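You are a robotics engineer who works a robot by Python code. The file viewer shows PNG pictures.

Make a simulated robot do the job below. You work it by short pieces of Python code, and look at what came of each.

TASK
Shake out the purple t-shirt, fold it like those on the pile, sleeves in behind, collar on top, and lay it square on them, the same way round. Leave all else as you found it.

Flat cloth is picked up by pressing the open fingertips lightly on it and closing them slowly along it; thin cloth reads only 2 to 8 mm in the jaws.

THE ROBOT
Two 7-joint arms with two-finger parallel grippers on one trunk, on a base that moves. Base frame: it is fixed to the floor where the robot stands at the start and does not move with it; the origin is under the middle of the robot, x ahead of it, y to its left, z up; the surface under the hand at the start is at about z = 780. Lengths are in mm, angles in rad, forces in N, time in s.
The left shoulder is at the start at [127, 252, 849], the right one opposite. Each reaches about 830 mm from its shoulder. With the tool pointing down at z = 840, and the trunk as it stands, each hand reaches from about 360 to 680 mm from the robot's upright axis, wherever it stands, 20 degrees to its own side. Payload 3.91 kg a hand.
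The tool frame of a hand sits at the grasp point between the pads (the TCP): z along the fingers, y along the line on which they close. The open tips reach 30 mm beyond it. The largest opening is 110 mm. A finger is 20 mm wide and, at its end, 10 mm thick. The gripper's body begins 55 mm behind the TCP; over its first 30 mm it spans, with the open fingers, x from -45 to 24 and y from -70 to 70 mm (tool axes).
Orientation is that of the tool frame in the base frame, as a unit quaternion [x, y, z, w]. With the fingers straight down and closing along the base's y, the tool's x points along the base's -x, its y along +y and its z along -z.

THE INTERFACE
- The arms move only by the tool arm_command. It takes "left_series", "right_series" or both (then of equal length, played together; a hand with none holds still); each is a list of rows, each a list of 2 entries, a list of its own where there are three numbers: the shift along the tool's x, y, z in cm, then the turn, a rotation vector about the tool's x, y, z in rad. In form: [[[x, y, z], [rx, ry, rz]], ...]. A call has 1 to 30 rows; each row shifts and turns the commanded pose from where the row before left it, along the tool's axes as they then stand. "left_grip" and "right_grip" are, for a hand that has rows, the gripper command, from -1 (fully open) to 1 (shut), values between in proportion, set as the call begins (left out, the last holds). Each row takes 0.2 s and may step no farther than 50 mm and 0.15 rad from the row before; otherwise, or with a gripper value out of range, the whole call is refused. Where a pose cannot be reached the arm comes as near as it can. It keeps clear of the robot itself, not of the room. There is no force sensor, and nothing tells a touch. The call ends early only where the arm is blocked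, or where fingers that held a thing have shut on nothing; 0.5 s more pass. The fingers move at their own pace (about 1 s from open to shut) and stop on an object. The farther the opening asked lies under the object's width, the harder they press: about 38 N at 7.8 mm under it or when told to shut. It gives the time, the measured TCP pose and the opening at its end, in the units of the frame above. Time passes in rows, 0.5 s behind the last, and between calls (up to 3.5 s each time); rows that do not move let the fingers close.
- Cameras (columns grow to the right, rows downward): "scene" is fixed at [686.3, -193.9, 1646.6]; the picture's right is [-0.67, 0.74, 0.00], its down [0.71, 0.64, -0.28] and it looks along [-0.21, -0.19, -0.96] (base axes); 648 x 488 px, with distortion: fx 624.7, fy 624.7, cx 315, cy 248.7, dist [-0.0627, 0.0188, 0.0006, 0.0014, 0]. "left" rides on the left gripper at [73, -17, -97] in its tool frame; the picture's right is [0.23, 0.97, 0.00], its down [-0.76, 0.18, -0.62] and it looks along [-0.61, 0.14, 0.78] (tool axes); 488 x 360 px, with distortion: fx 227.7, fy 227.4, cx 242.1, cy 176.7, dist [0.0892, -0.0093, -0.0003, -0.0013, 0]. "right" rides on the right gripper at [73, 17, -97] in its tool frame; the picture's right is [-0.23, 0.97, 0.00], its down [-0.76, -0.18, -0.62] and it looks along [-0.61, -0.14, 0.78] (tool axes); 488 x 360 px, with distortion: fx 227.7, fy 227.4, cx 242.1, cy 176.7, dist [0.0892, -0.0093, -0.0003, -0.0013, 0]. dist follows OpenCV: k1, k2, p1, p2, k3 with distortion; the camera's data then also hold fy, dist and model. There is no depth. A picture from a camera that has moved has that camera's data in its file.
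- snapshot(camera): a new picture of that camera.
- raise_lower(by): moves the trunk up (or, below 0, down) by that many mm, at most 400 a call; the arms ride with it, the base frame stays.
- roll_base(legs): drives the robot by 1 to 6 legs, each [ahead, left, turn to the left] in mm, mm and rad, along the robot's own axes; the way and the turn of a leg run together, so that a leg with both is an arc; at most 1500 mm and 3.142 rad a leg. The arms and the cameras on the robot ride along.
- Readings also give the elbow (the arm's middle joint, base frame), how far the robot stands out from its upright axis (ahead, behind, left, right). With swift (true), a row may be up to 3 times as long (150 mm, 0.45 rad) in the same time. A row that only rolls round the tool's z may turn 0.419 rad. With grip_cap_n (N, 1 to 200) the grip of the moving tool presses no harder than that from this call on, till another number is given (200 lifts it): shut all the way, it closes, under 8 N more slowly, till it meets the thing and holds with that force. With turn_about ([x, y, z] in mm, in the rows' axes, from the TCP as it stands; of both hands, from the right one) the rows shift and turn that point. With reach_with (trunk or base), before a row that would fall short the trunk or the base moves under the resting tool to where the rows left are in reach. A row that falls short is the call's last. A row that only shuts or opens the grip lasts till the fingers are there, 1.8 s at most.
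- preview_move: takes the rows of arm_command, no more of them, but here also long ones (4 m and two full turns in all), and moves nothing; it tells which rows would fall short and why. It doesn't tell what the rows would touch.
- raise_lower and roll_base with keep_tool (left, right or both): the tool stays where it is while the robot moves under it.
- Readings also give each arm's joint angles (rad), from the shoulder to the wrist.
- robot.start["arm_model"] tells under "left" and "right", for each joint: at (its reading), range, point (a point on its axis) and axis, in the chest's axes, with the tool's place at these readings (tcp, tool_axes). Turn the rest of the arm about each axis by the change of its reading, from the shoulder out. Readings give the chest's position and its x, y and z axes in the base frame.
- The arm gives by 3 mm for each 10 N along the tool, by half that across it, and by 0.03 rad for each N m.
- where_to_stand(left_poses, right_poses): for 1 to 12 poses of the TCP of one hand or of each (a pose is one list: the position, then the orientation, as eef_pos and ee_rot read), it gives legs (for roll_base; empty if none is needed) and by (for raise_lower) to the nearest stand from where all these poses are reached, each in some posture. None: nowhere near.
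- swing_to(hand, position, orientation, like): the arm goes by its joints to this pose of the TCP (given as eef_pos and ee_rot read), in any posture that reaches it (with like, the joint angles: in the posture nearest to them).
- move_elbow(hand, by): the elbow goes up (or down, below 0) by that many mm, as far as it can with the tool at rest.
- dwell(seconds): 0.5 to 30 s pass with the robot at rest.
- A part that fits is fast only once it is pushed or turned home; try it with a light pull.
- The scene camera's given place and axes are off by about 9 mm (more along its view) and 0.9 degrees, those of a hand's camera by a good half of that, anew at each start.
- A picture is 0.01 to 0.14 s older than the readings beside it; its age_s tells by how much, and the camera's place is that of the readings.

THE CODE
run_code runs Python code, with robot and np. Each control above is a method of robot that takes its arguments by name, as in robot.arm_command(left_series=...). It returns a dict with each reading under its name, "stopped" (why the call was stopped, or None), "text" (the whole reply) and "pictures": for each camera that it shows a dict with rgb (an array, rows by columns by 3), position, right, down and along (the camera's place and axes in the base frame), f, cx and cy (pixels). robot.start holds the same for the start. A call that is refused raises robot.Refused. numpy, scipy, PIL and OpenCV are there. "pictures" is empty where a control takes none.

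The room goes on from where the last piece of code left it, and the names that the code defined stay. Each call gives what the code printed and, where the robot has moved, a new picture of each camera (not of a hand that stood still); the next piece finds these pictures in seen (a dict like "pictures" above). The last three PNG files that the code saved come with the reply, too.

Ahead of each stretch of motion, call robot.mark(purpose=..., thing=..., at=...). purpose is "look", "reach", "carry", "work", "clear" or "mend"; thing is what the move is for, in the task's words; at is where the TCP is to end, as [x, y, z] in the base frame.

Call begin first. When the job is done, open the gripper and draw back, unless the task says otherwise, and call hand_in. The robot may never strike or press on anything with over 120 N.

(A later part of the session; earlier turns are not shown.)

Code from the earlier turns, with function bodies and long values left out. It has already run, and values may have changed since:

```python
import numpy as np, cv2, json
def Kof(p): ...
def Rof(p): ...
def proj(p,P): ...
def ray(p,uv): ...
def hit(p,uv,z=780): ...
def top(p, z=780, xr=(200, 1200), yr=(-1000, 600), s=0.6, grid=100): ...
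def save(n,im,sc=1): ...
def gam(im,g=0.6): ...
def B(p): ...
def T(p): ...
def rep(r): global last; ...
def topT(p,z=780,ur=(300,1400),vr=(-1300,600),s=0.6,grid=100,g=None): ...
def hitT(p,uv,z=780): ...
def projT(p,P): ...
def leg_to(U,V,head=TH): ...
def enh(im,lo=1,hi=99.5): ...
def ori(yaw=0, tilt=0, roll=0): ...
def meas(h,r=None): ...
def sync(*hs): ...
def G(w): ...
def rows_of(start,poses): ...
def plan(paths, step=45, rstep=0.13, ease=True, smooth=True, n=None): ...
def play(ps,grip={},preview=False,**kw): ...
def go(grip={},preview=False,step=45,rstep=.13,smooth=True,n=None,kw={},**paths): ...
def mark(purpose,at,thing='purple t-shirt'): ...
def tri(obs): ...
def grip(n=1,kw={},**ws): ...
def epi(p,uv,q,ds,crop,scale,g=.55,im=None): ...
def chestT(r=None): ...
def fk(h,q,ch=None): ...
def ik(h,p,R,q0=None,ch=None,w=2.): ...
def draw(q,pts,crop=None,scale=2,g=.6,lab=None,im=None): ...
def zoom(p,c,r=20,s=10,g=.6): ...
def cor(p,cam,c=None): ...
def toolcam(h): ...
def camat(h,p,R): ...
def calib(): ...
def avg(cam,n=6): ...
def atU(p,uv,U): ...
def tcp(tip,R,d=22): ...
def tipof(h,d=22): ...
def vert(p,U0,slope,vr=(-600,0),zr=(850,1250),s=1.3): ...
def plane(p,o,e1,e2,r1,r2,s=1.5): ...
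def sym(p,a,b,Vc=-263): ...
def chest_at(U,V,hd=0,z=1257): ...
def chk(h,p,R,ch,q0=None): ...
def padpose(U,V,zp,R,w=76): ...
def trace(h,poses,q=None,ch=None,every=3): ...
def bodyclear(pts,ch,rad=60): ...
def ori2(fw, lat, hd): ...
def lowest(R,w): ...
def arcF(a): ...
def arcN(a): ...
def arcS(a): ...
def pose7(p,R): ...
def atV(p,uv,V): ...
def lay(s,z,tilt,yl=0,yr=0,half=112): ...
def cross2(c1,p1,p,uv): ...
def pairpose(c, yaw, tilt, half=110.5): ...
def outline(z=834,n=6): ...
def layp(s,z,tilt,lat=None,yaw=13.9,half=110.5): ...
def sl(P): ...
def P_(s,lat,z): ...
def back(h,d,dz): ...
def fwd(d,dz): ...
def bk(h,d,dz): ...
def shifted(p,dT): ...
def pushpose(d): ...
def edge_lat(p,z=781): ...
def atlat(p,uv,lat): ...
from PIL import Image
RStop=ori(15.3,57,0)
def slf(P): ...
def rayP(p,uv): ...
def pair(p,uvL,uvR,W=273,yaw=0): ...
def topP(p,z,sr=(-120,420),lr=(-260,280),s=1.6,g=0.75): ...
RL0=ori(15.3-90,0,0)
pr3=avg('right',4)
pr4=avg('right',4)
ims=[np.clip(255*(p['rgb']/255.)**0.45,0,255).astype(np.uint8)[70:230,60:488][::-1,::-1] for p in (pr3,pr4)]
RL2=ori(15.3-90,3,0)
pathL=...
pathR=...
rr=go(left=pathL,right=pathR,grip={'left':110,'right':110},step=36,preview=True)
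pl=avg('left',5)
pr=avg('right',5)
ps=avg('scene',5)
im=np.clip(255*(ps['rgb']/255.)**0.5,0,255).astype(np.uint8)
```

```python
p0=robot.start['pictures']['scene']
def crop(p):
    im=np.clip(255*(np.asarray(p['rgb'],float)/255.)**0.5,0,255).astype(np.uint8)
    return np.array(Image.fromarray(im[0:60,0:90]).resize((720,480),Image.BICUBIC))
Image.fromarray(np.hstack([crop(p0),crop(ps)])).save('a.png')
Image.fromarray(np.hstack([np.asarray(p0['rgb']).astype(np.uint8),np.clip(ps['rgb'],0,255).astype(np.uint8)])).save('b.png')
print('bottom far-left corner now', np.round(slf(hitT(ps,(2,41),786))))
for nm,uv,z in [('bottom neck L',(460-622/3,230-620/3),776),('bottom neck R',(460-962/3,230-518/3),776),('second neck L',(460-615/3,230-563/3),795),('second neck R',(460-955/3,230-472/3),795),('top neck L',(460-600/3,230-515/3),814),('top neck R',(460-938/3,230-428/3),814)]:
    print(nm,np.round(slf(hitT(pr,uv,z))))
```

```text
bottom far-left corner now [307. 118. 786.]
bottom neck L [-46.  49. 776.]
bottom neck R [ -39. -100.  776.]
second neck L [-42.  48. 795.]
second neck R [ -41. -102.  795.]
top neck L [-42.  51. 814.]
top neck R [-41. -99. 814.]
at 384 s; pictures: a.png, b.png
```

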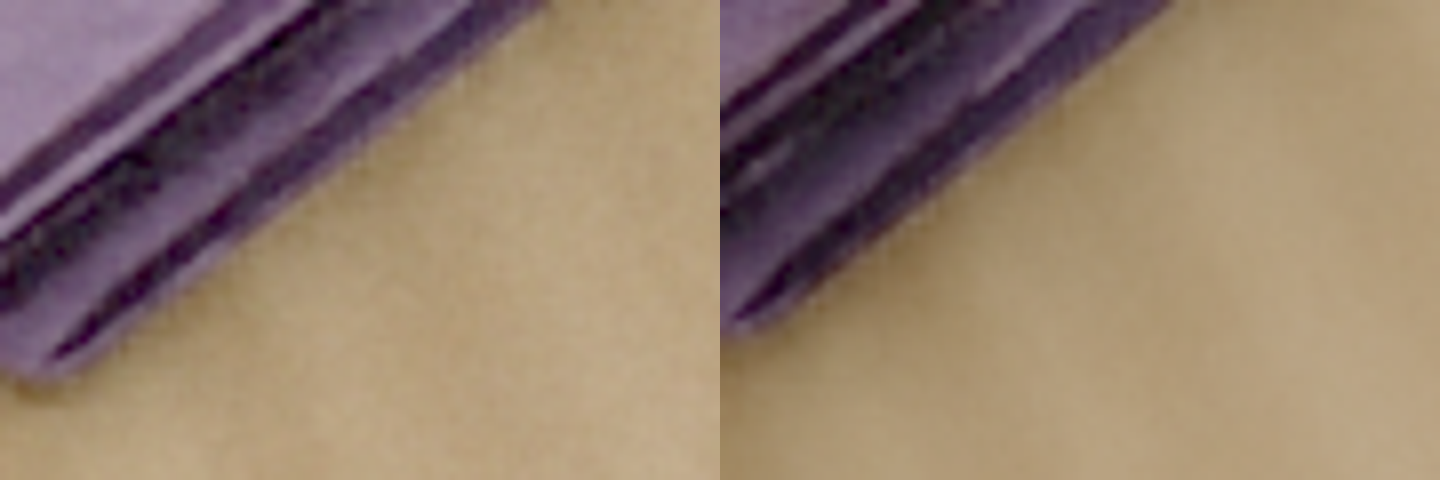

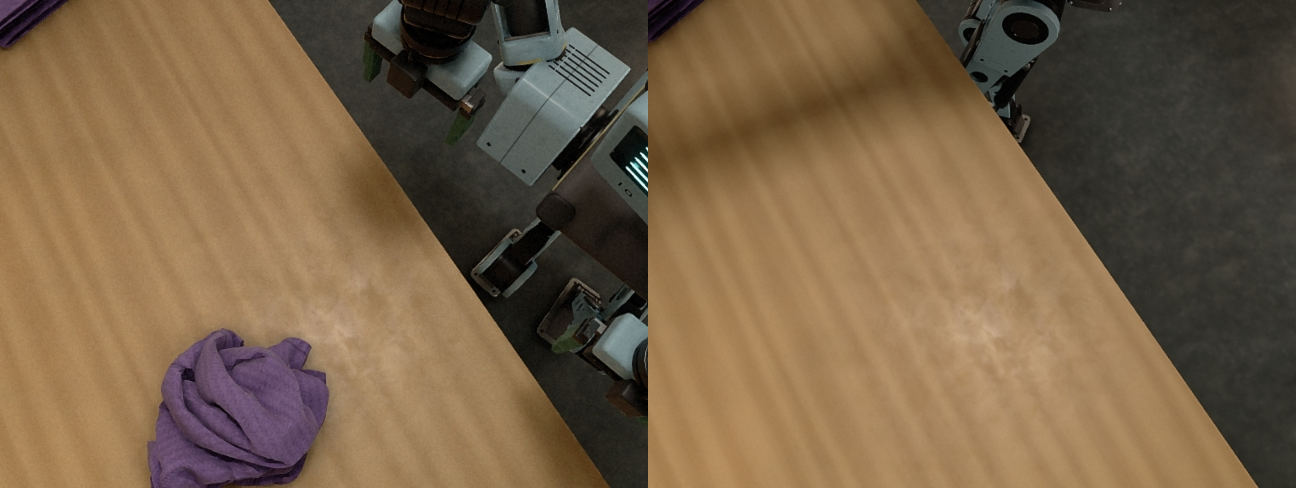

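Request:
hand_in()

```text
Handed in.
```

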